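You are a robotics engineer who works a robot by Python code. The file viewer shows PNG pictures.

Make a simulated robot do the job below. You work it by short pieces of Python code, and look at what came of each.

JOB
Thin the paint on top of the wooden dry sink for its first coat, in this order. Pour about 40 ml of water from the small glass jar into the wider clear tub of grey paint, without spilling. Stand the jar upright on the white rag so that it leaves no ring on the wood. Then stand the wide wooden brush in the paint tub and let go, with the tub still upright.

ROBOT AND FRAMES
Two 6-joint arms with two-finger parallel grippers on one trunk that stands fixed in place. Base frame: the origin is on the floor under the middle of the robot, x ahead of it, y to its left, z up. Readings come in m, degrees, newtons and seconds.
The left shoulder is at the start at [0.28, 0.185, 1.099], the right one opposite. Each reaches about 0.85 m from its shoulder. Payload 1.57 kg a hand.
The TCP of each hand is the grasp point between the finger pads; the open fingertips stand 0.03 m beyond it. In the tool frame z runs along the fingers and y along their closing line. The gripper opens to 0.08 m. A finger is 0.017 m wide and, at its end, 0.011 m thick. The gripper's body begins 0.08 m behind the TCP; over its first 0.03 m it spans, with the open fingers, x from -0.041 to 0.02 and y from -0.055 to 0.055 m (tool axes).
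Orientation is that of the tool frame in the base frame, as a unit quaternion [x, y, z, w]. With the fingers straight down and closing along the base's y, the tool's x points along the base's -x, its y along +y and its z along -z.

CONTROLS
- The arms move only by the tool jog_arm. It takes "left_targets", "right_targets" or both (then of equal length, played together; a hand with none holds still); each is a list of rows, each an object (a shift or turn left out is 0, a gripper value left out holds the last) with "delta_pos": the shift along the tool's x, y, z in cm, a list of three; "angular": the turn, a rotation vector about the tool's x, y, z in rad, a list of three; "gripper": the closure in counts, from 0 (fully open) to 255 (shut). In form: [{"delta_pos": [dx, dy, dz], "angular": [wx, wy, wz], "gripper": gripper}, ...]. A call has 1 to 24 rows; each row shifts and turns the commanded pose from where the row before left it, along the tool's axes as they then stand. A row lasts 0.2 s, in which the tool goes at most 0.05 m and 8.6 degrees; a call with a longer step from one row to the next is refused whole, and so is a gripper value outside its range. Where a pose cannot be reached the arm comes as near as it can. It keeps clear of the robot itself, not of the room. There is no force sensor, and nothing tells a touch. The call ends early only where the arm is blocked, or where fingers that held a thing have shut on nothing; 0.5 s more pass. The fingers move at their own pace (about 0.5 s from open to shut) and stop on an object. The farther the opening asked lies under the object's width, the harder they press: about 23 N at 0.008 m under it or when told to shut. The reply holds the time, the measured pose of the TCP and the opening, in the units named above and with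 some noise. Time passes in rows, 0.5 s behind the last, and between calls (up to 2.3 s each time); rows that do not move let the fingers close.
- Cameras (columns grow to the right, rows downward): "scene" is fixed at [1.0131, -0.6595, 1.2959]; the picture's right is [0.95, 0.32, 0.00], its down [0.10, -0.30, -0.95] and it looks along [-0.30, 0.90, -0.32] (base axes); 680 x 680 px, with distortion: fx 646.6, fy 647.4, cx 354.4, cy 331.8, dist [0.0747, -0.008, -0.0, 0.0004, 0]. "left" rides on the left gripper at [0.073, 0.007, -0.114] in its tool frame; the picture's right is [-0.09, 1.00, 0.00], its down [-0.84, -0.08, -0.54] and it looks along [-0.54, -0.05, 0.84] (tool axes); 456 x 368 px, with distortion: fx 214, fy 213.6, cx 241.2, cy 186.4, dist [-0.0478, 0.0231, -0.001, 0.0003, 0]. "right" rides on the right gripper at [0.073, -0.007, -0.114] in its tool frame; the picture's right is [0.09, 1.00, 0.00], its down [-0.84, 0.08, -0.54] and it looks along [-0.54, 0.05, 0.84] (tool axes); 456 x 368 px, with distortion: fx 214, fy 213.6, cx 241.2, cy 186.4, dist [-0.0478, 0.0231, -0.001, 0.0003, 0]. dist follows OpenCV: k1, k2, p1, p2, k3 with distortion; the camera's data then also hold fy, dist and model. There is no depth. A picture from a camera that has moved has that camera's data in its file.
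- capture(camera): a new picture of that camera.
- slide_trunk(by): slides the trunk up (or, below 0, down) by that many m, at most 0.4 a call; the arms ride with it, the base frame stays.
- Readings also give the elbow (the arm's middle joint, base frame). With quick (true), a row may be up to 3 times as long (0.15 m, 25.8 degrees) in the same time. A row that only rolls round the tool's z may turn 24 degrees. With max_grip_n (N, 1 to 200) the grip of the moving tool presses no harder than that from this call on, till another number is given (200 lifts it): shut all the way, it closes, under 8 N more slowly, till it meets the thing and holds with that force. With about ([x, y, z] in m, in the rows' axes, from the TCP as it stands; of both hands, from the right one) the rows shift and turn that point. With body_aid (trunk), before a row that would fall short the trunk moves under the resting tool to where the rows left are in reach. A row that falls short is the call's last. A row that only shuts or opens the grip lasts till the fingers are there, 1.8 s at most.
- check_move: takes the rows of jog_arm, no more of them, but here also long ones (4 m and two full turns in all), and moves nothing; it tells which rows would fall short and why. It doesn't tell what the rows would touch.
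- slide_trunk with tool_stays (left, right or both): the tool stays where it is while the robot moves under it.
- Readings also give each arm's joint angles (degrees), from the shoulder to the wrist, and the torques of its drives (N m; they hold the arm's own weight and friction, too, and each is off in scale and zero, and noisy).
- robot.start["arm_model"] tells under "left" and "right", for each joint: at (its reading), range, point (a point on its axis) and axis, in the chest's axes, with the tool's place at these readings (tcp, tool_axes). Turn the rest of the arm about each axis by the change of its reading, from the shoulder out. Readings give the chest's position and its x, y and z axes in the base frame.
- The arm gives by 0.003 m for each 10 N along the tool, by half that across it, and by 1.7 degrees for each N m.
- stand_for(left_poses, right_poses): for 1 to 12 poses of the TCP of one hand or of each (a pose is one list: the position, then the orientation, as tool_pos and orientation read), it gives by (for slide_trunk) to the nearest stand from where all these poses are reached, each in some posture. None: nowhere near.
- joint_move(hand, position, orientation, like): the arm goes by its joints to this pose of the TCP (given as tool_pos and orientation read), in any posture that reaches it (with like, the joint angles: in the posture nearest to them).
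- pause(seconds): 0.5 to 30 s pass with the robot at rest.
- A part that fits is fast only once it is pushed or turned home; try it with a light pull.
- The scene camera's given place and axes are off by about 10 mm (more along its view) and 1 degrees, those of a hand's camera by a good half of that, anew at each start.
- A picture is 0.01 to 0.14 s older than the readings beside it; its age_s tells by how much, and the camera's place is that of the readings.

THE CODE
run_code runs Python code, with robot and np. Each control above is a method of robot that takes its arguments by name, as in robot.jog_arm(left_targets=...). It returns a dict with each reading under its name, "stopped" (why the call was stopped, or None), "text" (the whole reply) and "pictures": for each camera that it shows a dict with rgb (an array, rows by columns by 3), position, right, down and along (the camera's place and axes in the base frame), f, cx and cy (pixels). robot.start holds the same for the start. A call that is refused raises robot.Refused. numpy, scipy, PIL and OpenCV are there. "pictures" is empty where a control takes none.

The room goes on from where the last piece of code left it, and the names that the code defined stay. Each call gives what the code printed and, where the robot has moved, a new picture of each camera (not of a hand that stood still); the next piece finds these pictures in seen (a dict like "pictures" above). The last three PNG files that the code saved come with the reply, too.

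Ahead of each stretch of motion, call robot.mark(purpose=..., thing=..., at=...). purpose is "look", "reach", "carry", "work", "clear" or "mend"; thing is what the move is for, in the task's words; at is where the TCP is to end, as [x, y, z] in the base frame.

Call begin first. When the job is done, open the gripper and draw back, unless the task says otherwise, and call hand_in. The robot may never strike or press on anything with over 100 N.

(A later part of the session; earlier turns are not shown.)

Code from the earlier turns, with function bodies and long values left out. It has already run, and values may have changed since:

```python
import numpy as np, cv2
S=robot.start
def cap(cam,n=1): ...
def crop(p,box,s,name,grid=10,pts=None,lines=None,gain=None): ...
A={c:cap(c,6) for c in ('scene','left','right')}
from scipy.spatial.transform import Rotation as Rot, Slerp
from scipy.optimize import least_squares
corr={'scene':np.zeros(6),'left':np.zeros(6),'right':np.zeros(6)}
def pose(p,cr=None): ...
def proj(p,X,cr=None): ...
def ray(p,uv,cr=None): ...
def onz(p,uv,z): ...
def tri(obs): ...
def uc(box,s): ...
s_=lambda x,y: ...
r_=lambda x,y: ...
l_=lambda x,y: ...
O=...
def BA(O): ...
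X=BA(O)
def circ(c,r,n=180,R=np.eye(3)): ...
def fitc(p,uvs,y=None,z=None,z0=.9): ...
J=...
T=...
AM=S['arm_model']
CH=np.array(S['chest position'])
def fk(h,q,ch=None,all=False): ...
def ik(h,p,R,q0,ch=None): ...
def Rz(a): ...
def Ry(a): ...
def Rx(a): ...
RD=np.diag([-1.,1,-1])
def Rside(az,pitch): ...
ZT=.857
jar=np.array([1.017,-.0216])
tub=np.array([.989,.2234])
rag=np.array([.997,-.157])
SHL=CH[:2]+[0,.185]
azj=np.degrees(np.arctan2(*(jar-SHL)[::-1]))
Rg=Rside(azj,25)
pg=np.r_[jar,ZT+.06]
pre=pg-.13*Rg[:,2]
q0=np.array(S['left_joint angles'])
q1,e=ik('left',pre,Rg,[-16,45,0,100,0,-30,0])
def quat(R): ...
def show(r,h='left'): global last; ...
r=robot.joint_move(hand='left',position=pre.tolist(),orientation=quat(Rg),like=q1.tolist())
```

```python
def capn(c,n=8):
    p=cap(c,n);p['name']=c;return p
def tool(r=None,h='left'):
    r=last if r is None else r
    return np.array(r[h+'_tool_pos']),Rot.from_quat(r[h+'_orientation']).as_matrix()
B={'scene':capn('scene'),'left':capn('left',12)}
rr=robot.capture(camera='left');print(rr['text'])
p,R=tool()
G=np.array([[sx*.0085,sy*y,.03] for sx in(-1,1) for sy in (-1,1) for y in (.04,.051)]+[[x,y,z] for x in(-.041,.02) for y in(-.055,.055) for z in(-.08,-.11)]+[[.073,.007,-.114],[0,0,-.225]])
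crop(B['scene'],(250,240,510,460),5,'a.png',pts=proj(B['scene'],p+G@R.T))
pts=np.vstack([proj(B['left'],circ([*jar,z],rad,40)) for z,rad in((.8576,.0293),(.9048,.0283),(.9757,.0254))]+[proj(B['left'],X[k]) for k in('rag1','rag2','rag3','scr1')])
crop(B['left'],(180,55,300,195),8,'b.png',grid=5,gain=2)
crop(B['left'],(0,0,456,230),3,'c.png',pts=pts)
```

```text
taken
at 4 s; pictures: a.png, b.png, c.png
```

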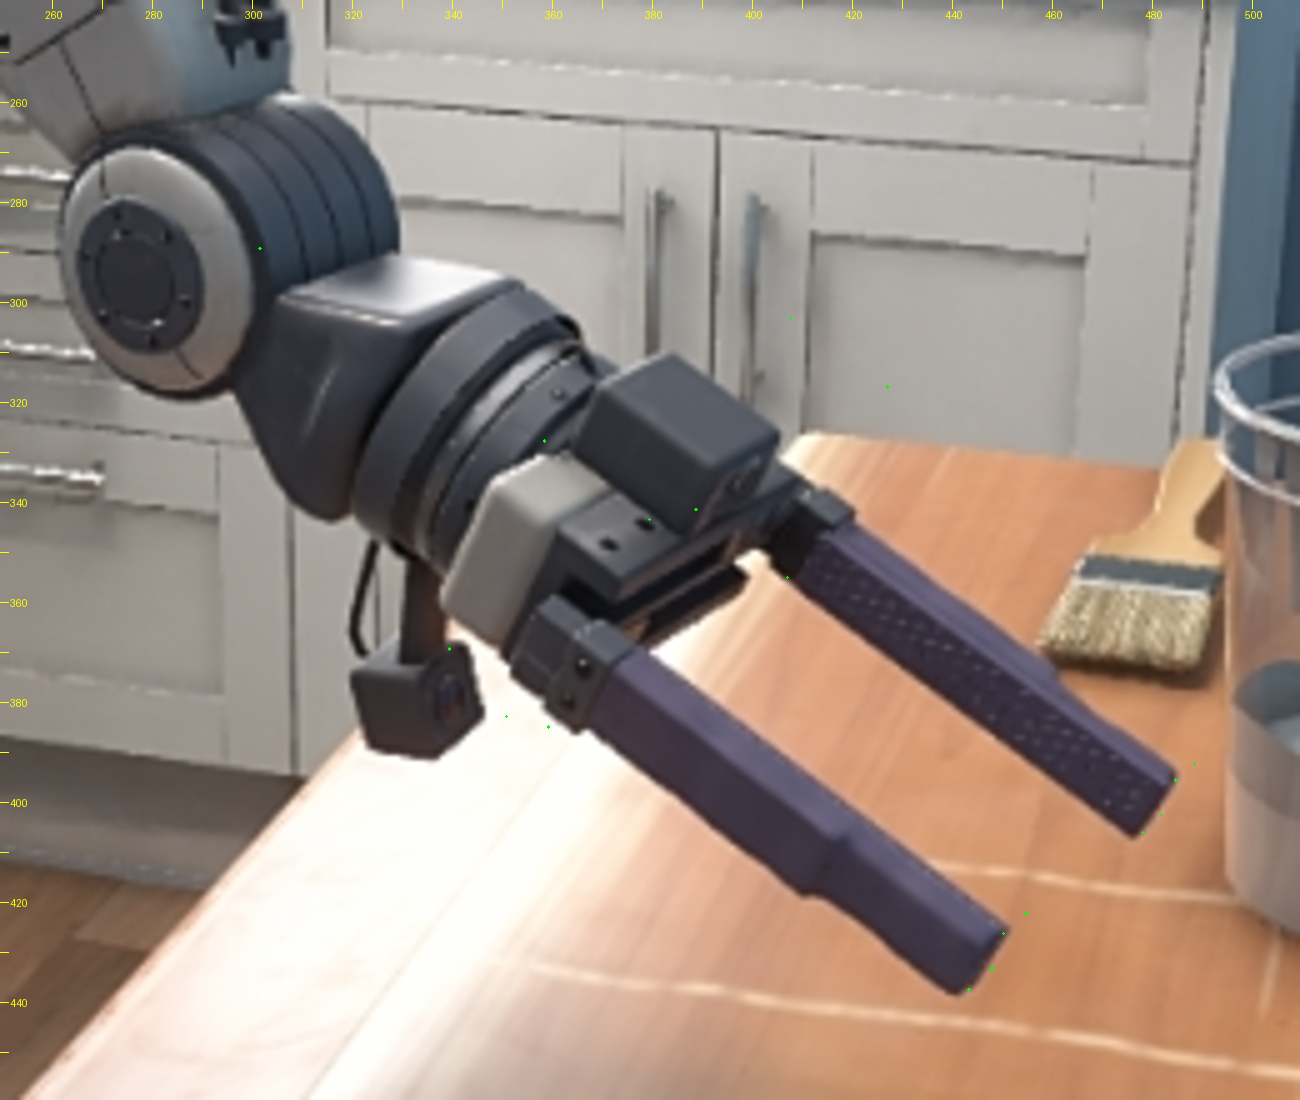

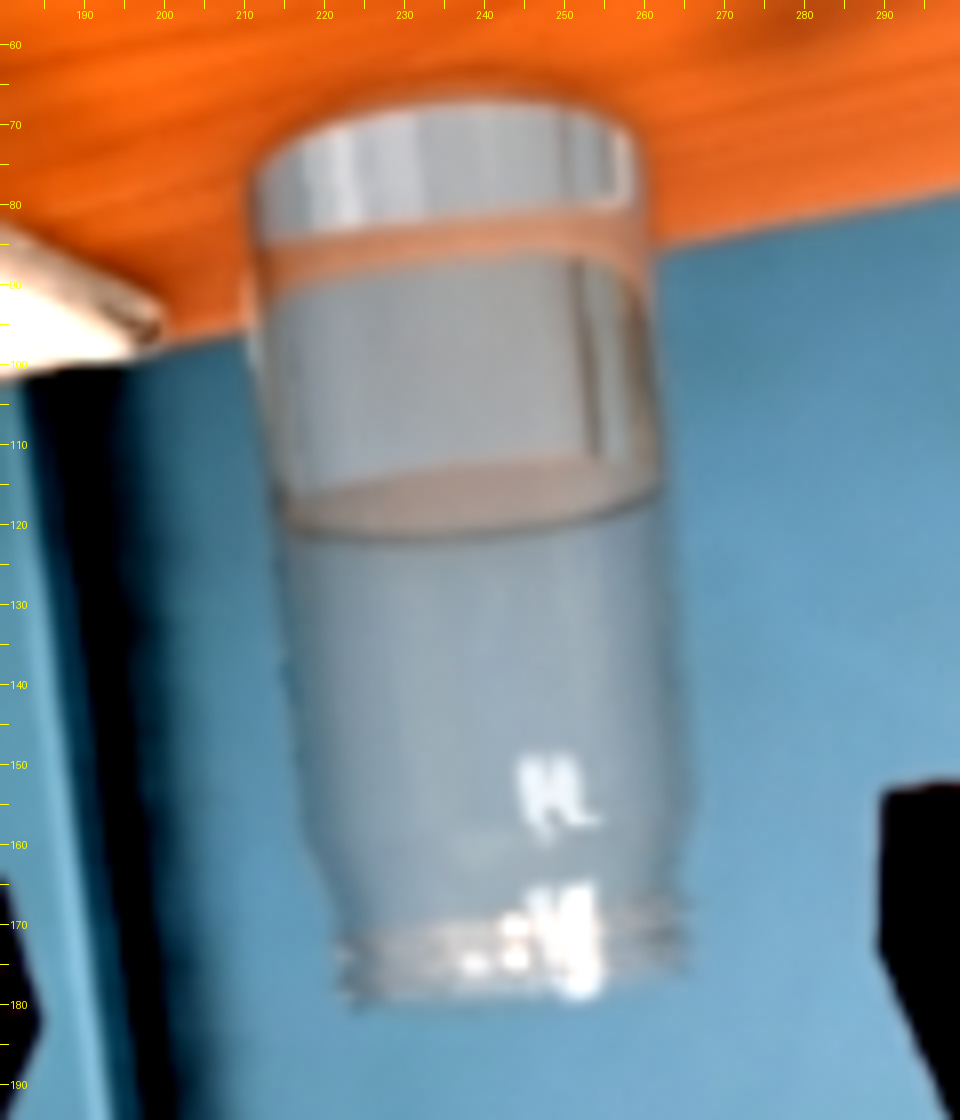

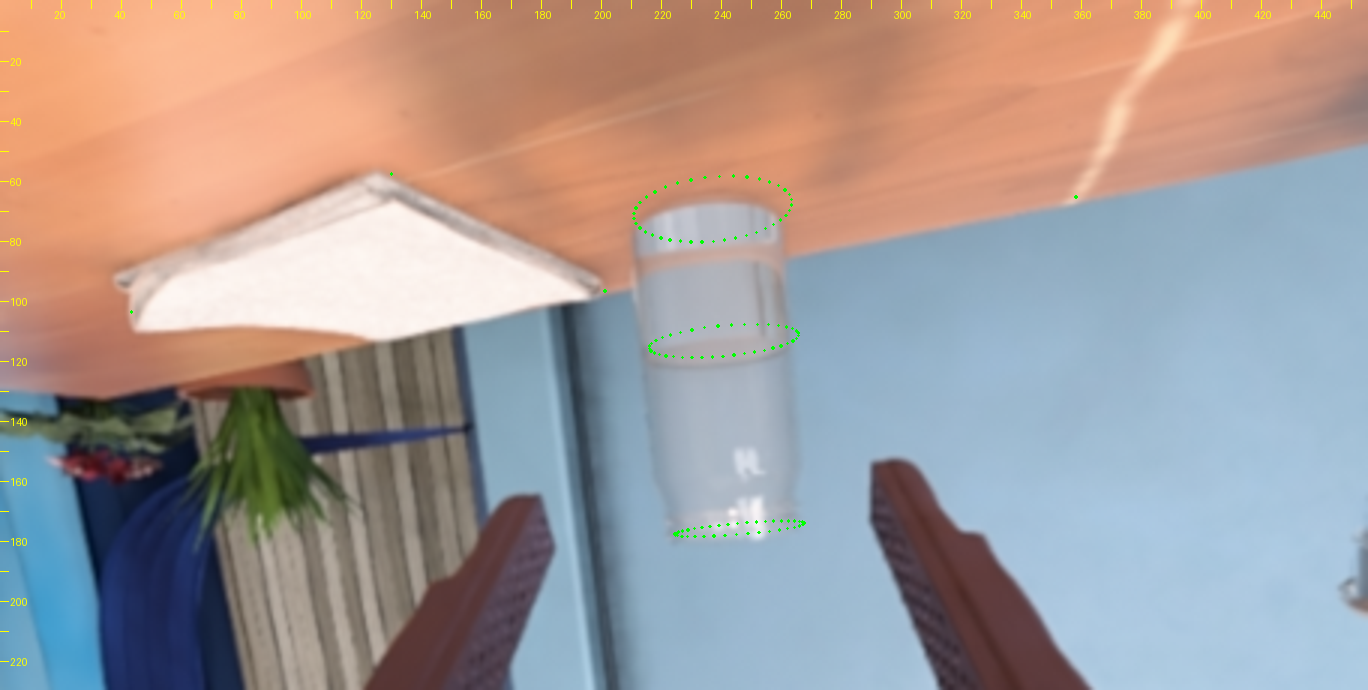

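```python
from scipy.spatial import cKDTree
lb=uc((180,55),8);lc=uc((0,0),3);sb=uc((250,240),5);la=uc((0,80),4);ra=uc((90,60),4)
pB,RB=tool()
pL0,RL0=tool(S,'left');pR0,RR0=tool(S,'right')
O2={k:list(v) for k,v in O.items() if k not in('jart','rag3','scr2','C5')}
O2['scr1'].append((B['left'],lc(1074,203)))
known=[(B['scene'],pB+RB@[-.0085,.04,.03],sb(1179,777)),(B['scene'],pB+RB@[.0085,.04,.03],sb(1137,839)),(B['scene'],pB+RB@[-.0085,-.04,.03],sb(1011,929)),
(A['left'],pL0+RL0@[.0085,-.04,.03],la(720,339)),(A['left'],pL0+RL0@[-.0085,-.04,.03],la(742,408)),(A['left'],pL0+RL0@[.0085,.04,.03],la(1160,297)),(A['left'],pL0+RL0@[-.0085,.04,.03],la(1159,374)),
(A['right'],pR0+RR0@[.0085,-.04,.03],ra(364,362)),(A['right'],pR0+RR0@[-.0085,-.04,.03],ra(369,438)),(A['right'],pR0+RR0@[.0085,.04,.03],ra(808,404)),(A['right'],pR0+RR0@[-.0085,.04,.03],ra(789,477))]
for p_,x,uv in known: print(p_['name'],proj(p_,x)[0]-uv,proj(p_,x,np.zeros(6))[0]-uv)
CIR=[('jw',A['scene'],J['water']),('jt',A['scene'],J['top']),('jb',A['scene'],J['wbot']),
('jw',B['left'],[lb(*q) for q in[(278,514),(310,531),(380,539),(470,536),(570,522),(640,500),(662,484),(600,459),(520,460),(430,470),(340,490)]]),
('jb',B['left'],[lb(*q) for q in[(262,170),(300,143),(350,122),(420,104),(490,100),(560,108),(610,122)]]),
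('tt',A['scene'],T['top']),('tt',A['left'],[la(*q) for q in [(875,688),(948,737),(1021,688),(948,639),(895,722),(1000,722)]])]
def cdist(p,c,r,uvs,cr):
    uv=np.array(uvs);a=np.linspace(0,2*np.pi,361);Q=proj(p,np.array(c)+np.c_[r*np.cos(a),r*np.sin(a),0*a],cr)
    i=np.argmin(((Q[None,:-1]-uv[:,None])**2).sum(2),1);t=Q[i+1]-Q[i];t/=np.linalg.norm(t,axis=1)[:,None];d=uv-Q[i]
    return t[:,0]*d[:,1]-t[:,1]*d[:,0]
def BA2(O,known,CIR):
    names=list(O);X0=np.array([tri(O[n]) for n in names]);cs=['scene','left','right']
    sig={'scene':np.r_[.006,.006,.012,[.012]*3],'left':np.r_[[.004]*3,[.007]*3],'right':np.r_[[.004]*3,[.007]*3]}
    g0=[1.02,-.022,.9048,.028,.9757,.0254,.86,.028,.989,.2234,1.008,.0575,.857]
    def f(v):
        cr={c:v[6*i:6*i+6] for i,c in enumerate(cs)};g=v[18:31];X=dict(zip(names,v[31:].reshape(-1,3)));r=[cr[c]/sig[c] for c in cs]
        for n,x in X.items():
            for p,uv in O[n]: r.append((proj(p,x,cr[p['name']])[0]-uv)/(1.0 if p['name']=='scene' else .6))
        for p,x,uv in known: r.append((proj(p,x,cr[p['name']])[0]-uv)/1.5)
        C={'jw':([g[0],g[1],g[2]],g[3]),'jt':([g[0],g[1],g[4]],g[5]),'jb':([g[0],g[1],g[6]],g[7]),'tt':(g[8:11],g[11])}
        for k,p,uvs in CIR: r.append(cdist(p,*C[k],uvs,cr[p['name']])/.6)
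        r.append((proj(B['left'],C['jt'][0],cr['left'])[0]-lb(517,985))/.7)
        for p,uv in (r_(654,708),l_(670,696)): r.append((proj(p,np.array(C['jt'][0])-[0,0,.003],cr[p['name']])[0]-uv)/.7)
        r.append(np.array([X[k][2]-g[12] for k in('C1','scr1')])/.0015);r.append(np.array([X[k][2]-g[12] for k in('C2','C3')])/.003)
        return np.concatenate(r)
    s=least_squares(f,np.r_[np.concatenate([corr[c] for c in cs]),g0,X0.ravel()],loss='soft_l1',x_scale=.01)
    for i,c in enumerate(cs): corr[c]=s.x[6*i:6*i+6];print(c,corr[c])
    sd=np.sqrt(np.diag(np.linalg.inv(s.jac.T@s.jac)))
    print('g',s.x[18:31],'\nsd',sd[18:31],s.cost)
    X=dict(zip(names,s.x[31:].reshape(-1,3)))
    for n in names: print(n,X[n],[np.round(proj(p,X[n])[0]-uv,1) for p,uv in O[n]])
    return X,s.x[18:31]
X,g=BA2(O2,known,CIR)
for p_,x,uv in known: print(p_['name'],proj(p_,x)[0]-uv)
```

```text
scene [-0.6478  0.5912] [ 5.7211 17.1115]
scene [ 1.1074 -1.3145] [ 7.537  15.2097]
scene [ 3.025  -3.1353] [ 9.1449 13.7728]
left [ 8.4824 -4.0366] [ 9.124  -6.4906]
left [ 7.8008 -1.8432] [ 8.4018 -4.2358]
left [ 6.444  -2.9463] [ 7.0473 -5.1334]
left [ 5.7183 -1.83  ] [ 6.2665 -3.9232]
right [ 6.3065 -8.8194] [ 6.1506 -2.3705]
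right [ 5.8045 -6.9136] [ 5.8966 -0.6425]
right [ 3.4869 -8.7387] [ 4.0577 -3.773 ]
right [ 3.1708 -7.1187] [ 3.918  -2.2621]
scene [ 0.0059  0.0093  0.0136 -0.0121  0.0076 -0.0001]
left [ 0.0038 -0.0033 -0.0022  0.0018  0.0065  0.0092]
right [ 0.0033 -0.0028 -0.0006 -0.0091  0.0031 -0.0064]
g [ 1.0177 -0.0194  0.907   0.0278  0.9767  0.0251  0.863   0.0284  0.9893  0.2274  1.0086  0.0575  0.8584] 
sd [0.0015 0.0011 0.0009 0.0003 0.0009 0.0004 0.0013 0.0006 0.0018 0.0022 0.0014 0.0006 0.0022] 30.917514862951464
C1 [1.0741 0.5757 0.8587] [array([0.2, 0.1]), array([ 0. , -0.2])]
C2 [0.734  0.574  0.8562] [array([-1.1,  0.5]), array([0.4, 0.3]), array([-0.1,  0.5])]
scr1 [1.0755 0.1161 0.8584] [array([ 0.3, -1. ]), array([-0.4, -0.2]), array([ 0.2, -0.3]), array([-0.1, -0.1])]
rag1 [ 0.937  -0.0865  0.8608] [array([-0.5,  0.3]), array([0.3, 1.6])]
rag2 [ 1.0518 -0.081   0.8674] [array([-0.2,  0.2]), array([0.1, 0.5])]
br1 [0.8672 0.3599 0.8671] [array([0. , 0.1]), array([ 0.2, -0. ]), array([-0.1,  0.1])]
br2 [0.9187 0.3596 0.8684] [array([ 0.4, -0.7]), array([-0.4, -0.3]), array([ 0.1, -0.2])]
tubt [0.9902 0.2277 1.0075] [array([-0.1,  0.1]), array([0. , 0.1])]
C3 [ 0.7347 -0.4769  0.8592] [array([-0.1,  0.3]), array([ 0.1, -0.5])]
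C4 [ 0.6107 -0.4906  0.7916] [array([-0. , -0.1]), array([0. , 0.1])]
d1 [ 0.6264 -0.6066  0.458 ] [array([-0. , -0.5]), array([0.1, 0.6])]
d2 [ 0.6568 -0.167   0.4368] [array([0. , 0.3]), array([-0.1, -0.3])]
d3 [0.6238 0.1541 0.4344] [array([-0. , -0.3]), array([0.1, 0.3])]
d4 [0.6466 0.5937 0.4468] [array([-0. , -0.1]), array([0. , 0.1])]
scene [-2.4188  2.2711]
scene [-0.6874  0.5873]
scene [ 0.2367 -1.2583]
left [ 3.2062 -0.8755]
left [2.8312 0.8489]
left [-0.5647 -0.1901]
left [-0.8319  0.4671]
right [ 1.3153 -0.6969]
right [1.2183 0.7919]
right [-0.985  -1.4916]
right [-1.0306 -0.2685]
at 4 s; pictures: none, as the robot has not moved
```

```python
ZT=.8584;jar=np.array([1.018,-.0195]);tub=np.array([.9893,.2274]);ZR=1.0086
def rows_of(poses,start,grip=None):
    p,R=start;rows=[]
    for i,(p2,R2) in enumerate(poses):
        row={'delta_pos':(R.T@(p2-p)*100).tolist(),'angular':Rot.from_matrix(R.T@R2).as_rotvec().tolist()}
        if grip is not None and grip[i] is not None: row['gripper']=int(round(grip[i]))
        rows.append(row);p,R=p2,R2
    return rows
def ease(n): 
    s=np.arange(1,n+1)/n;return .5-.5*np.cos(np.pi*s)
def line(a,b,n):
    sl=Slerp([0,1],Rot.from_matrix([a[1],b[1]]));return [(a[0]+(b[0]-a[0])*s,sl(min(s,1)).as_matrix()) for s in ease(n)]
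def go(poses,start=None,grip=None,**kw):
    global cmd
    r=robot.jog_arm(left_targets=rows_of(poses,tool() if start is None else start,grip),**kw);show(r);cmd=poses[-1]
    p,R=tool();print(' err mm',(p-cmd[0])*1000,'deg',np.degrees(Rot.from_matrix(R@cmd[1].T).as_rotvec()));return r
azj=np.degrees(np.arctan2(*(jar-SHL)[::-1]));Rg=Rside(azj,25)
pg=np.r_[jar,ZT+.060]-.005*Rg[:,2]
robot.mark(purpose='reach',thing='small glass jar',at=pg.tolist())
r=go(line(tool(),(pg,Rg),8));print(r['text'])
```

```text
t 5.9 stopped None pos [1.0114, -0.0154, 0.9192] ori [0.112, 0.837, -0.071, 0.531] w 0.0802 
 q [-15.3, 68.4, 0.0, 64.6, 0.2, -17.9, -0.2] tau [0.35, -20.2, -0.08, -6.08, -0.11, -1.08, 0.08] chest [0.2794, -0.0007, 1.0996]
 err mm [-2.2317  2.8948 -1.3131] deg [0.0626 0.2088 0.1838]
clock: 5.9
left_tool_pos: [1.0114, -0.0154, 0.9192]
left_orientation: [0.112, 0.837, -0.071, 0.531]
left_width: 0.0802
left_joint angles: [-15.3, 68.4, 0.0, 64.6, 0.2, -17.9, -0.2]
left_joint torques: [0.35, -20.2, -0.08, -6.08, -0.11, -1.08, 0.08]
left_elbow: [0.5851, 0.1033, 1.1878]
right_tool_pos: [0.5827, -0.1046, 1.3446]
right_orientation: [-0.001, 1.0, 0.0, 0.0]
right_width: 0.08
right_joint angles: [-14.8, 3.9, 0.0, 63.6, 0.0, 112.5, 14.9]
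right_joint torques: [0.43, -7.1, -0.02, -6.07, -0.11, 0.01, -0.02]
right_elbow: [0.3349, -0.171, 1.4245]
left joints allow a turn about the tool's z of: [170.0, -170.0]
trunk travel left (down, up): [-0.694, 0.296]
chest position: [0.2794, -0.0007, 1.0996]
chest axes: [[1.0, 0.0, -0.0002], [0.0, 1.0, 0.0], [0.0002, 0.0, 1.0]]
at 6 s; pictures: scene, left
```

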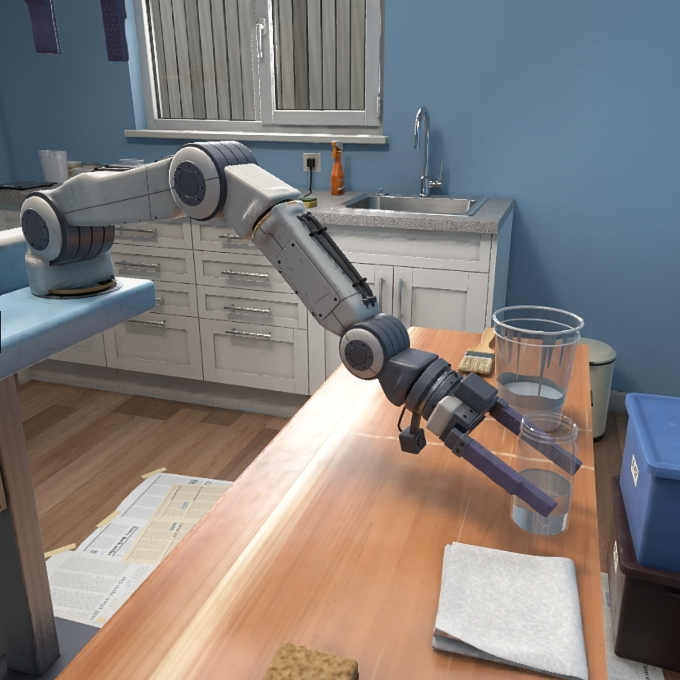

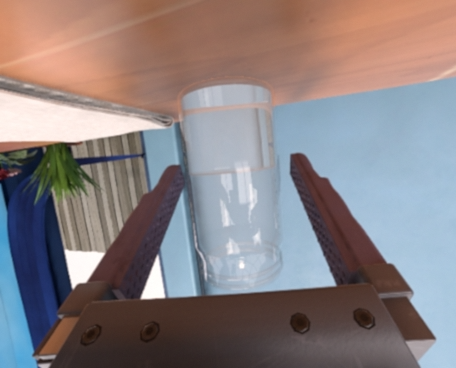

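```python
C={'scene':capn('scene'),'left':capn('left',12)}
pC,RC=tool()
cmd=(pre+Rg@RB.T@(pg-pB),Rg@RB.T@Rg);print(cmd[0],pC, C['left']['position']-RC@[.073,.007,-.114], B['left']['position']-RB@[.073,.007,-.114],pre)
pts=np.vstack([proj(C['left'],circ([*jar,z],rad,40)) for z,rad in((.863,.028),(.907,.0278),(.9767,.0251))])
crop(C['left'],(160,65,310,300),5,'a.png',grid=5,gain=2)
crop(C['left'],(160,65,310,300),5,'b.png',grid=5,pts=pts)
```

```text
[ 1.0129 -0.0158  0.9189] [ 1.0114 -0.0154  0.9192] [ 1.0128 -0.016   0.9206] [0.9038 0.0085 0.9738] [0.9035 0.0101 0.9719]
at 6 s; pictures: a.png, b.png
```

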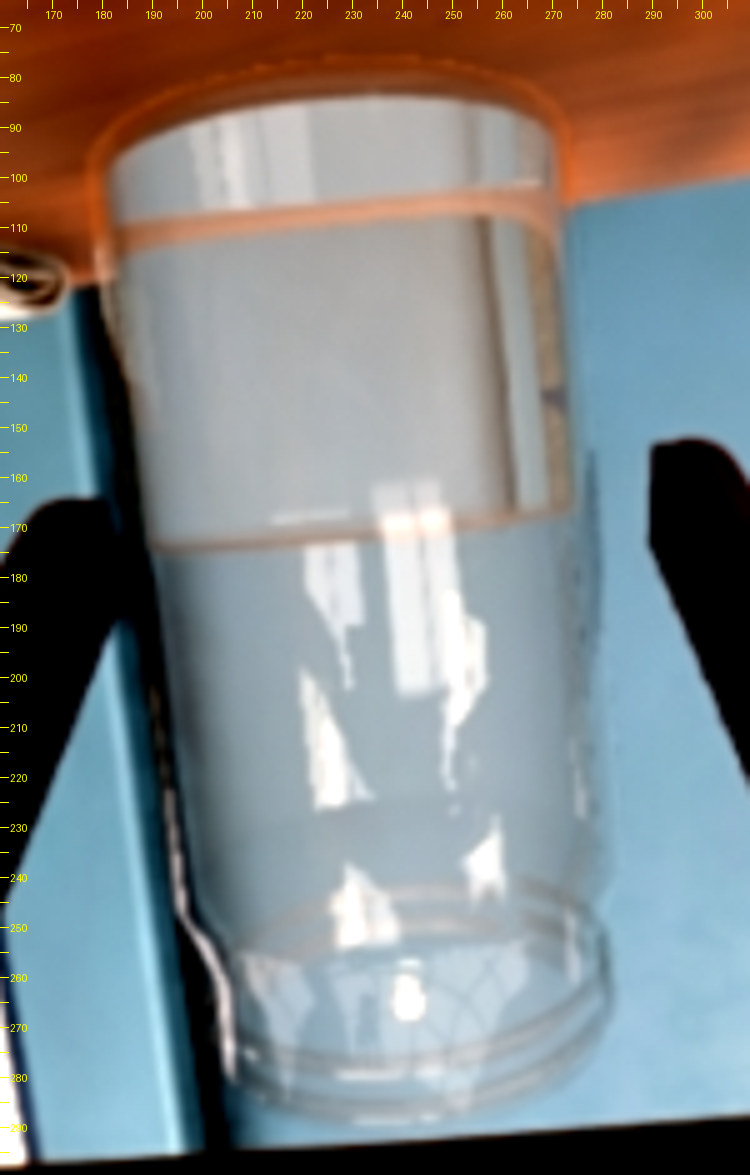

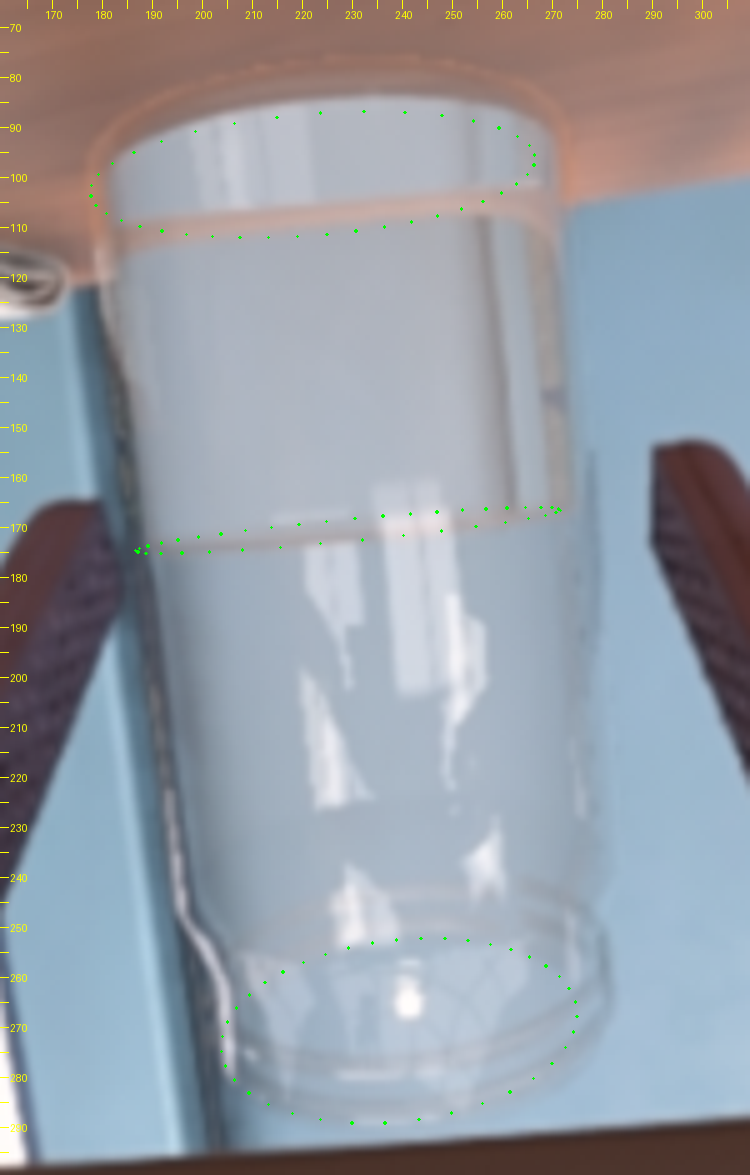

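```python
robot.mark(purpose='reach',thing='small glass jar',at=pg.tolist())
r=go([(pg,Rg),(pg,Rg)],start=cmd,grip=[40,255],max_grip_n=25)
D={'scene':capn('scene'),'left':capn('left',12)}
crop(D['left'],(160,65,310,300),5,'a.png',grid=5,gain=2)
crop(D['scene'],(470,390,600,545),7,'b.png',grid=5)
```

```text
t 7.0 stopped None pos [1.0133, -0.0192, 0.9208] ori [0.115, 0.837, -0.073, 0.531] w 0.0597 
 q [-15.5, 68.5, 0.0, 63.8, -0.1, -17.0, 0.0] tau [0.11, -22.01, -0.16, -7.02, 0.02, -1.59, 0.0] chest [0.2794, -0.0007, 1.0996]
 err mm [-0.3317 -0.9052  0.2869] deg [ 0.0541  0.2098 -0.2254]
at 7 s; pictures: scene, left, a.png, b.png
```

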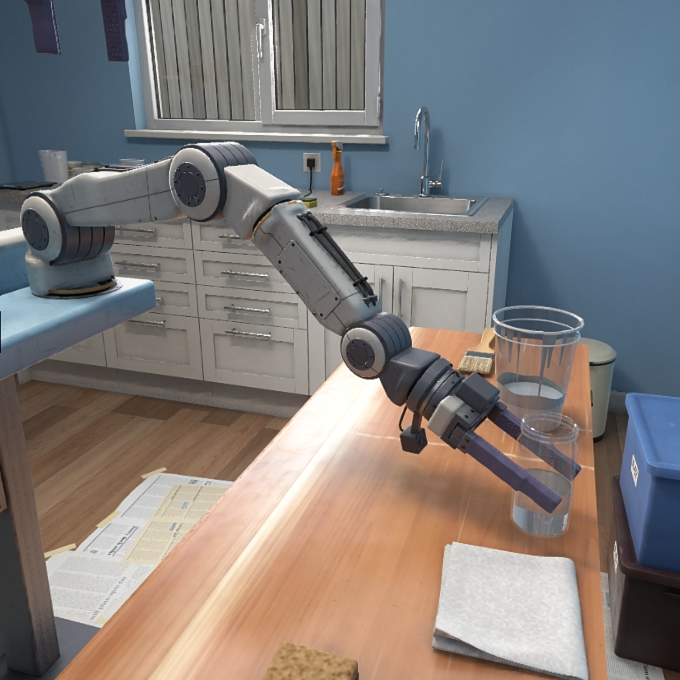

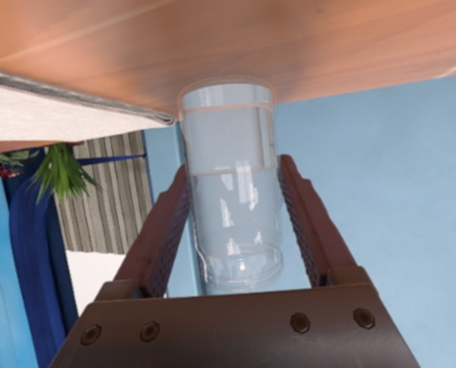

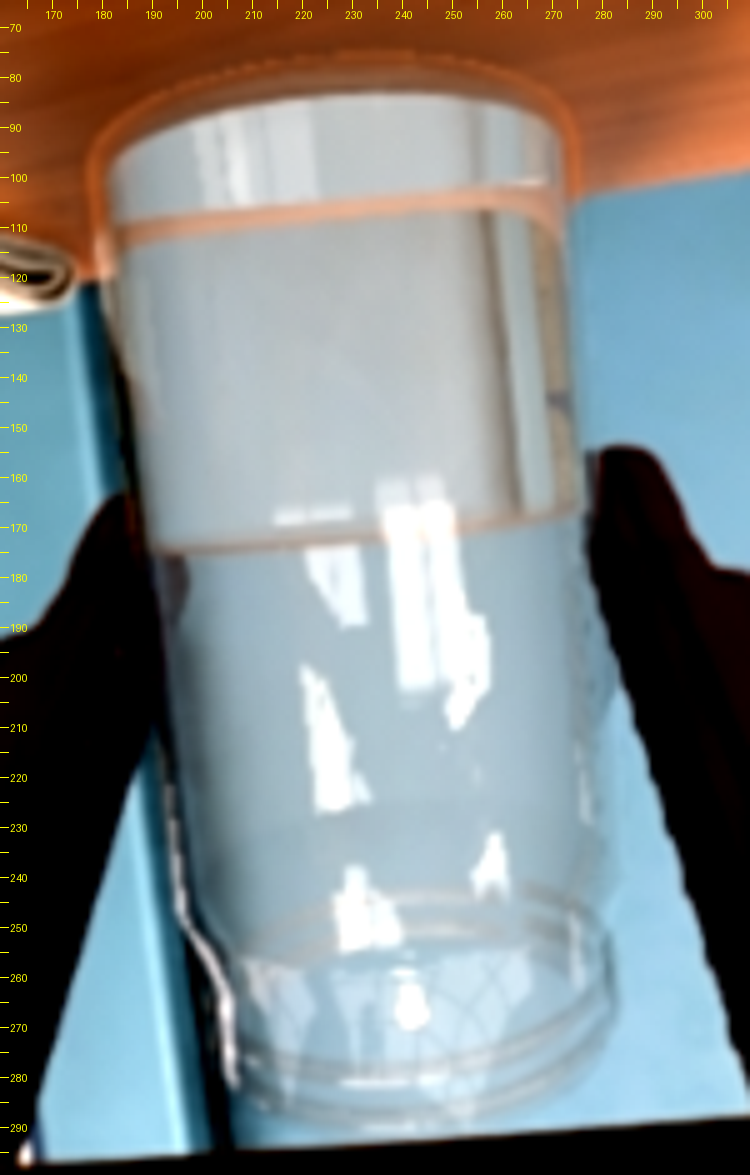

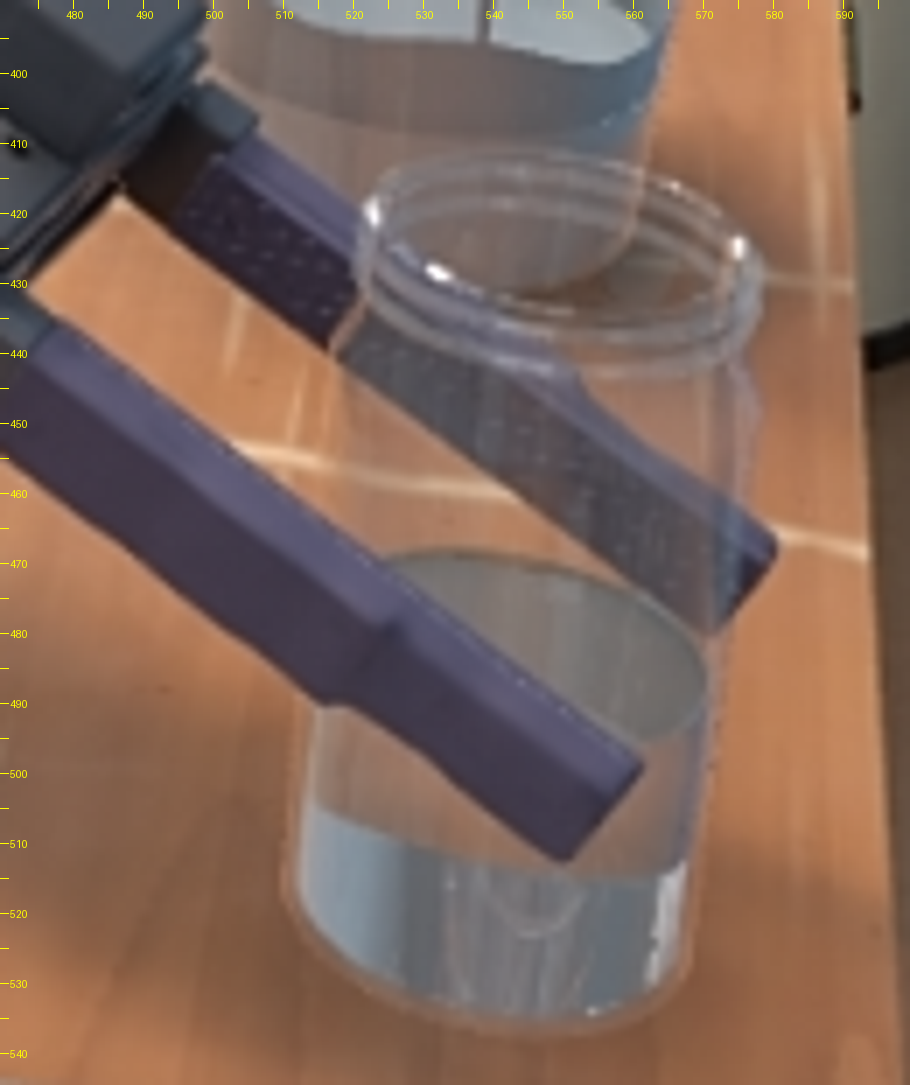

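```python
ld=uc((160,65),5)
pD=D['left']['position']-Rg@[.073,.007,-.114];print('tcp',pD)
def sil(p,uv,c):
    t,d=ray(p,uv);s=(np.array(c)-t[:2])@d[:2]/(d[:2]@d[:2]);q=t+s*d;n=np.array([-d[1],d[0]])/np.hypot(*d[:2]);return np.array([(q[:2]-c)@n,q[2]])
jc=np.array([1.018,-.0188])
for n,q in dict(wl=(150,550),wr=(575,513),bl=(108,190),br=(565,150),ol=(88,190),orr=(581,160),shl=(178,905),shr=(614,865),nl=(222,990),nr=(594,930),tl=(228,1030),tr=(598,1000)).items(): print(n,sil(D['left'],ld(*q),jc))
def oncyl(p,uv,c,r,far=False):
    t,d=ray(p,uv);o=t[:2]-c;a=d[:2]@d[:2];b=o@d[:2];s=(-b+(1 if far else -1)*np.sqrt(b*b-a*(o@o-r*r)))/a;return t+s*d
print('inner bottom',oncyl(D['left'],ld(340,95),jc,.028),'outer',oncyl(D['left'],ld(340,55),jc,.0305),'level',oncyl(D['left'],ld(330,540),jc,.028),'top',oncyl(D['left'],ld(410,1122),jc,.026),'shoulder far',oncyl(D['left'],ld(420,797),jc,.029,True))
H=.118;HB=.0035
def rin(z,rn=.0238): return np.interp(z,[0,.097,.105,H],[.028,.028,rn,rn])
def vol(th,rn=.0238,head=0):
    z=np.linspace(HB,H,600);r=rin(z,rn);t=np.radians(th)
    a=np.clip((rn-(H-z)/np.tan(t)-head/np.sin(t))/r,-1,1)
    return np.trapezoid(r*r*(np.arccos(a)-a*np.sqrt(1-a*a)),z)*1e6
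print('V0',np.pi*.028**2*(.907-ZT-HB)*1e6)
for th in range(64,86,2): print(th,round(vol(th),1),round(vol(th,.023),1),round(vol(th,head=.002),1))
```

```text
tcp [ 1.0144 -0.0179  0.9232]
wl [-0.0276  0.9087]
wr [0.0271 0.9092]
bl [-0.0274  0.865 ]
br [0.0292 0.8651]
ol [-0.0297  0.865 ]
orr [0.0311 0.8667]
shl [-0.0298  0.9549]
shr [0.0288 0.956 ]
nl [-0.0256  0.9681]
nr [0.0256 0.9653]
tl [-0.0255  0.9739]
tr [0.0255 0.9755]
inner bottom [ 0.9923 -0.0077  0.864 ] outer [ 0.9901 -0.0065  0.8611] level [ 0.9906 -0.0129  0.9084] top [ 0.993  -0.0116  0.9764] shoulder far [ 1.0465 -0.0244  0.9547]
V0 111.0816896826893
64 158.9 162.2 169.1
66 147.5 151.2 158.5
68 134.8 138.7 146.4
70 121.6 125.6 133.3
72 108.3 112.4 120.0
74 95.0 99.1 106.6
76 82.0 86.0 93.3
78 69.3 73.2 80.3
80 57.1 60.9 67.7
82 45.4 49.1 55.6
84 34.5 38.0 44.1
at 7 s; pictures: none, as the robot has not moved
```

```python
from scipy.interpolate import CubicSpline,PchipInterpolator
Rj0=Rz(azj);JB=np.r_[jc,ZT]               # jar frame at the grasp
tJ=Rj0.T@(pg-JB);RJ=Rj0.T@Rg               # tool in jar frame
PSI=78;lipJ=np.r_[.025*np.cos(np.radians(PSI)),.025*np.sin(np.radians(PSI)),H]
def Rjar(az,th): return Rz(az)@Rz(PSI)@Ry(th)@Rz(-PSI)
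def bylip(lip,az,th):
    Rj=Rjar(az,th);return lip+Rj@(tJ-lipJ),Rj@RJ
def box(x,y,z,st=.004):
    g=[np.linspace(a,b,max(2,int(abs(b-a)/st)+1)) for a,b in(x,y,z)];return np.stack(np.meshgrid(*g),-1).reshape(-1,3)
def hand(w):
    return {'fing':np.vstack([box((-.009,.009),(s*w/2,s*(w/2+.012)),(-.007,.03)) for s in(-1,1)]+[box((-.011,.011),(s*w/2,s*(w/2+.018)),(-.08,-.007)) for s in(-1,1)]),
     'body':np.vstack([box((-.022,.022),(-.057,.057),(-.125,-.08)),box((-.043,0),(-.02,.02),(-.115,-.08)),box((-.038,.038),(-.04,.04),(-.26,-.12),.008)]),'cam':box((.055,.1),(-.012,.026),(-.15,-.10))}
jarpts=np.vstack([circ([0,0,z],.0307 if z<.1 else .028,40) for z in np.linspace(0,H,30)]);jarT=(jarpts-tJ)@RJ
def dtub(Q):
    rr=np.hypot(*(Q[:,:2]-tub).T);z=Q[:,2];ro=np.interp(z,[ZT,ZR],[.047,.0595]);return np.hypot(np.maximum(rr-ro,0),np.maximum(z-ZR-.002,0)).min()
def report(poses,q,parts):
    for p,R in poses:
        q,e=ik('left',p,R,q);print(p.round(3),q.round(0),round(e,1),{k:(round(dtub(p+v@R.T)*1000),round(((p+v@R.T)[:,2].min()-ZT)*1000)) for k,v in parts.items()})
AZP=4;pd_=Rz(AZP+PSI)[:,0]
def pourpose(th):
    return bylip(np.r_[tub,ZR]+[.004,0,0]-pd_*np.interp(th,[30,50,65,72],[.06,.032,.018,.015])+[0,0,np.interp(th,[30,50,65,78],[.082,.068,.055,.046])],AZP,th)
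parts={**hand(.06),'jar':jarT}
report([pourpose(t) for t in(30,40,50,60,65,70,74,78,82)],last['left_joint angles'],parts)
def bez(P,s):
    P=[np.array(p,float) for p in P]
    while len(P)>1: P=[a+(b-a)*s for a,b in zip(P,P[1:])]
    return P[0]
sm=lambda s:(lambda t:t*t*(3-2*t))(np.clip(s,0,1))
TH1=62;pe=pourpose(TH1)[0]
N=22;path=[]
for u in np.arange(1,N+1)/N:
    s=sm(u);path.append((bez([pg,pg+[0,0,.09],pe+[0,-.09,0],pe],s),Rjar(azj+(AZP-azj)*sm((u-.12)/.75),TH1*sm((u-.35)/.65))@RJ))
print();report(path,last['left_joint angles'],parts)
print(robot.check_move(left_targets=rows_of(path,cmd))['text'])
```

```text
[0.974 0.118 1.055] [ -3.  43.   0.  86. -32. -13.  61.] 0.0 {'fing': (22, 156), 'body': (67, 190), 'cam': (109, 156), 'jar': (34, 127)}
[0.975 0.127 1.058] [ -0.  44.   0.  85. -52. -18.  88.] 0.0 {'fing': (18, 154), 'body': (59, 185), 'cam': (106, 164), 'jar': (31, 131)}
[0.976 0.137 1.061] [  3.  45.   0.  84. -63. -24. 105.] 0.0 {'fing': (14, 154), 'body': (52, 182), 'cam': (102, 173), 'jar': (27, 138)}
[0.977 0.144 1.063] [  5.  46.   0.  82. -66. -31. 117.] 0.0 {'fing': (12, 154), 'body': (45, 178), 'cam': (100, 182), 'jar': (25, 146)}
[0.978 0.149 1.064] [  7.  47.   0.  82. -68. -34. 121.] 0.0 {'fing': (11, 155), 'body': (40, 176), 'cam': (98, 187), 'jar': (25, 150)}
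[0.978 0.151 1.066] [  8.  48.   0.  81. -68. -37. 126.] 0.0 {'fing': (12, 157), 'body': (37, 176), 'cam': (98, 193), 'jar': (26, 156)}
[0.979 0.153 1.067] [  8.  48.   0.  80. -68. -40. 129.] 0.0 {'fing': (14, 159), 'body': (34, 176), 'cam': (99, 198), 'jar': (27, 161)}
[0.979 0.154 1.069] [  9.  49.   0.  80. -67. -42. 132.] 0.0 {'fing': (15, 161), 'body': (32, 176), 'cam': (100, 203), 'jar': (28, 166)}
[0.979 0.155 1.073] [  9.  50.   0.  80. -67. -44. 135.] 0.0 {'fing': (18, 166), 'body': (32, 178), 'cam': (102, 210), 'jar': (32, 174)}

[ 1.014 -0.018  0.922] [-15.  68.   0.  64.  -0. -17.   0.] 0.0 {'fing': (128, 43), 'body': (115, 78), 'cam': (154, 15), 'jar': (162, 2)}
[ 1.014 -0.018  0.927] [-15.  68.   0.  64.  -0. -17.   0.] 0.0 {'fing': (127, 48), 'body': (115, 82), 'cam': (154, 20), 'jar': (161, 6)}
[ 1.013 -0.018  0.934] [-15.  67.   0.  65.  -0. -17.   0.] 0.0 {'fing': (126, 55), 'body': (114, 89), 'cam': (153, 27), 'jar': (160, 13)}
[ 1.013 -0.017  0.943] [-15.  65.   0.  66.   1. -16.  -1.] 0.0 {'fing': (125, 64), 'body': (113, 99), 'cam': (152, 36), 'jar': (158, 23)}
[ 1.012 -0.015  0.954] [-15.  64.   0.  67.   4. -16.  -3.] 0.0 {'fing': (123, 75), 'body': (112, 110), 'cam': (151, 47), 'jar': (155, 34)}
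[ 1.01  -0.011  0.966] [-16.  62.   0.  68.   8. -15.  -7.] 0.0 {'fing': (120, 87), 'body': (111, 121), 'cam': (150, 59), 'jar': (151, 45)}
[ 1.008 -0.006  0.979] [-16.  60.   0.  69.  13. -15. -11.] 0.0 {'fing': (117, 99), 'body': (108, 134), 'cam': (147, 72), 'jar': (145, 58)}
[1.006 0.    0.991] [-16.  58.   0.  71.  18. -15. -15.] 0.0 {'fing': (113, 112), 'body': (105, 147), 'cam': (145, 84), 'jar': (138, 71)}
[1.003 0.009 1.003] [-15.  56.   0.  73.  21. -14. -16.] 0.0 {'fing': (106, 123), 'body': (101, 158), 'cam': (141, 97), 'jar': (129, 82)}
[0.999 0.019 1.015] [-14.  54.   0.  74.  21. -13. -13.] 0.0 {'fing': (98, 132), 'body': (96, 168), 'cam': (137, 109), 'jar': (119, 92)}
[0.996 0.03  1.026] [-13.  51.   0.  76.  16. -12.  -5.] 0.0 {'fing': (89, 140), 'body': (92, 175), 'cam': (133, 120), 'jar': (108, 101)}
[0.992 0.043 1.035] [-12.  49.   0.  78.   6. -10.   9.] 0.0 {'fing': (79, 146), 'body': (86, 181), 'cam': (130, 130), 'jar': (96, 109)}
[0.989 0.057 1.043] [-10.  48.   0.  79. -10. -10.  30.] 0.0 {'fing': (68, 150), 'body': (81, 185), 'cam': (126, 140), 'jar': (85, 115)}
[0.986 0.071 1.05 ] [ -8.  46.   0.  81. -29. -11.  54.] 0.0 {'fing': (57, 153), 'body': (76, 187), 'cam': (122, 148), 'jar': (73, 121)}
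[0.983 0.085 1.055] [ -5.  45.   0.  82. -44. -13.  74.] 0.0 {'fing': (46, 154), 'body': (70, 187), 'cam': (119, 156), 'jar': (62, 126)}
[0.981 0.099 1.058] [ -3.  45.   0.  82. -53. -16.  88.] 0.0 {'fing': (37, 155), 'body': (65, 187), 'cam': (115, 163), 'jar': (52, 131)}
[0.979 0.112 1.061] [ -1.  45.   0.  83. -58. -20.  98.] 0.0 {'fing': (30, 155), 'body': (60, 185), 'cam': (111, 169), 'jar': (44, 135)}
[0.979 0.123 1.062] [  1.  45.   0.  83. -62. -23. 105.] 0.0 {'fing': (24, 155), 'body': (54, 183), 'cam': (108, 175), 'jar': (37, 139)}
[0.978 0.133 1.063] [  3.  45.   0.  83. -64. -27. 111.] 0.0 {'fing': (19, 155), 'body': (50, 181), 'cam': (104, 179), 'jar': (31, 143)}
[0.978 0.14  1.063] [  5.  46.   0.  83. -66. -30. 115.] 0.0 {'fing': (15, 155), 'body': (46, 179), 'cam': (101, 182), 'jar': (28, 145)}
[0.978 0.145 1.063] [  6.  46.   0.  82. -67. -32. 118.] 0.0 {'fing': (12, 155), 'body': (44, 178), 'cam': (100, 184), 'jar': (26, 147)}
[0.978 0.146 1.063] [  6.  46.   0.  82. -67. -32. 119.] 0.0 {'fing': (12, 155), 'body': (43, 177), 'cam': (99, 184), 'jar': (25, 147)}
every row is in reach
at 7 s; pictures: scene
```

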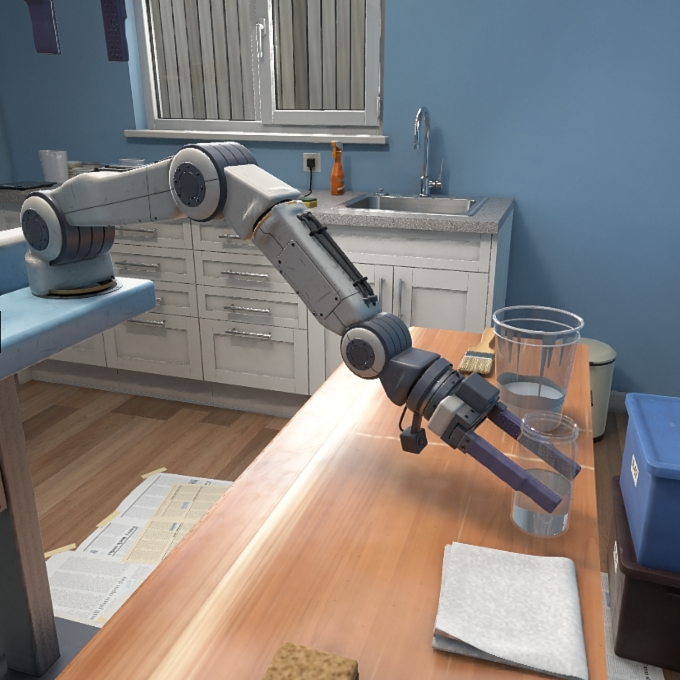

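```python
AZP=12;pd_=Rz(AZP+PSI)[:,0]
def pourpose(th):
    return bylip(np.r_[tub,ZR]+[.003,0,0]-pd_*np.interp(th,[30,50,65,72],[.065,.036,.019,.015])+[0,0,np.interp(th,[30,50,65,78],[.084,.071,.058,.047])],AZP,th)
TH1=58;pe=pourpose(TH1)[0]
N=23;path=[]
for u in np.arange(1,N+1)/N:
    s=sm(u);path.append((bez([pg,pg+[0,0,.08],pe+[0,-.09,-.01],pe],s),Rjar(azj+(AZP-azj)*sm((u-.28)/.72),TH1*sm((u-.27)/.73))@RJ))
report(path,last['left_joint angles'],parts)
```

```text
[ 1.014 -0.018  0.922] [-15.  68.   0.  64.  -0. -17.   0.] 0.0 {'fing': (128, 43), 'body': (115, 77), 'cam': (154, 15), 'jar': (162, 1)}
[ 1.014 -0.018  0.926] [-15.  68.   0.  64.  -0. -17.   0.] 0.0 {'fing': (127, 46), 'body': (115, 81), 'cam': (154, 19), 'jar': (162, 5)}
[ 1.013 -0.018  0.932] [-15.  67.   0.  65.  -0. -17.   0.] 0.0 {'fing': (126, 52), 'body': (114, 87), 'cam': (153, 25), 'jar': (161, 11)}
[ 1.013 -0.017  0.939] [-15.  66.   0.  65.  -0. -16.   0.] 0.0 {'fing': (125, 60), 'body': (113, 95), 'cam': (152, 33), 'jar': (159, 19)}
[ 1.013 -0.015  0.948] [-15.  65.   0.  66.  -1. -16.   1.] 0.0 {'fing': (123, 69), 'body': (111, 104), 'cam': (150, 42), 'jar': (157, 28)}
[ 1.012 -0.013  0.959] [-15.  63.   0.  67.  -2. -15.   1.] 0.0 {'fing': (119, 80), 'body': (109, 114), 'cam': (147, 52), 'jar': (153, 38)}
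[ 1.01  -0.009  0.97 ] [-15.  62.   0.  68.  -3. -15.   3.] 0.0 {'fing': (115, 90), 'body': (106, 125), 'cam': (143, 63), 'jar': (148, 49)}
[ 1.009 -0.004  0.981] [-14.  60.   0.  69.  -6. -14.   7.] 0.0 {'fing': (110, 100), 'body': (101, 135), 'cam': (139, 74), 'jar': (142, 60)}
[1.007 0.003 0.993] [-13.  58.   0.  71.  -9. -13.  13.] 0.0 {'fing': (105, 110), 'body': (96, 145), 'cam': (136, 86), 'jar': (134, 70)}
[1.005 0.012 1.004] [-13.  56.   0.  72. -14. -12.  21.] 0.0 {'fing': (98, 119), 'body': (90, 154), 'cam': (132, 98), 'jar': (125, 80)}
[1.002 0.021 1.014] [-12.  54.   0.  73. -21. -11.  31.] 0.0 {'fing': (91, 126), 'body': (85, 162), 'cam': (128, 109), 'jar': (115, 89)}
[1.    0.032 1.024] [-10.  52.   0.  74. -29. -10.  44.] 0.0 {'fing': (83, 133), 'body': (80, 168), 'cam': (125, 120), 'jar': (104, 97)}
[0.997 0.044 1.033] [ -9.  51.   0.  75. -37. -10.  57.] 0.0 {'fing': (74, 139), 'body': (75, 174), 'cam': (122, 130), 'jar': (93, 105)}
[0.995 0.057 1.041] [ -8.  49.   0.  77. -44. -11.  69.] 0.0 {'fing': (65, 143), 'body': (71, 178), 'cam': (120, 140), 'jar': (83, 112)}
[0.993 0.07  1.047] [ -6.  48.   0.  78. -49. -12.  79.] 0.0 {'fing': (55, 147), 'body': (67, 181), 'cam': (118, 148), 'jar': (72, 119)}
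[0.991 0.083 1.053] [ -5.  47.   0.  79. -52. -14.  86.] 0.0 {'fing': (46, 150), 'body': (63, 182), 'cam': (115, 156), 'jar': (62, 125)}
[0.99  0.096 1.057] [ -3.  46.   0.  80. -53. -15.  92.] 0.0 {'fing': (37, 152), 'body': (60, 183), 'cam': (113, 163), 'jar': (53, 130)}
[0.989 0.107 1.06 ] [ -2.  46.   0.  81. -53. -17.  96.] 0.0 {'fing': (31, 154), 'body': (58, 184), 'cam': (111, 169), 'jar': (46, 135)}
[0.989 0.118 1.062] [ -1.  46.   0.  81. -52. -18.  99.] 0.0 {'fing': (26, 155), 'body': (55, 183), 'cam': (109, 174), 'jar': (40, 139)}
[0.988 0.127 1.064] [  0.  45.   0.  82. -51. -20. 101.] 0.0 {'fing': (22, 156), 'body': (53, 183), 'cam': (107, 178), 'jar': (35, 142)}
[0.988 0.133 1.065] [  1.  45.   0.  82. -50. -21. 103.] 0.0 {'fing': (19, 157), 'body': (51, 182), 'cam': (105, 181), 'jar': (32, 145)}
[0.988 0.138 1.065] [  1.  45.   0.  83. -49. -22. 104.] 0.0 {'fing': (17, 157), 'body': (50, 182), 'cam': (104, 183), 'jar': (30, 146)}
[0.988 0.139 1.066] [  1.  45.   0.  83. -49. -22. 104.] 0.0 {'fing': (16, 157), 'body': (50, 182), 'cam': (104, 183), 'jar': (30, 147)}
at 7 s; pictures: none, as the robot has not moved
```

```python
robot.mark(purpose='carry',thing='small glass jar',at=pe.tolist())
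r=go(path,start=cmd)
def jarnow(R=None,p=None):
    p_,R_=tool();R=R_ if R is None else R;p=p_ if p is None else p
    Rj=R@RJ.T;return p-Rj@tJ,Rj
def look(n=8):
    E={'scene':capn('scene',n),'left':capn('left',n)}
    b,Rj=jarnow();print('tilt',np.degrees(np.arccos(Rj[2,2])),'lip',b+Rj@lipJ)
    W=np.vstack([circ([*tub,ZR],.0575,40),circ(b+Rj@[0,0,H],.0255,30,Rj),circ(b,.03,30,Rj)])
    crop(E['scene'],(420,200,620,440),5,'a.png',pts=proj(E['scene'],W))
    crop(E['left'],(100,30,456,330),3,'b.png',pts=proj(E['left'],W))
    return E
E0=look(24)
crop(E0['scene'],(485,360,575,440),12,'c.png',grid=5,gain=2)
```

```text
t 12.0 stopped None pos [0.9889, 0.1392, 1.0661] ori [-0.335, 0.762, -0.359, 0.422] w 0.0597 
 q [1.5, 45.4, 0.0, 82.9, -50.1, -22.0, 104.7] tau [0.32, -19.15, -0.03, -7.59, 0.34, -1.3, 0.13] chest [0.2794, -0.0006, 1.0996]
 err mm [0.7101 0.2046 0.5218] deg [-0.1251  0.1804 -0.3257]
tilt 58.12583752472085 lip [0.9934 0.2007 1.073 ]
at 12 s; pictures: scene, left, a.png, b.png, c.png
```

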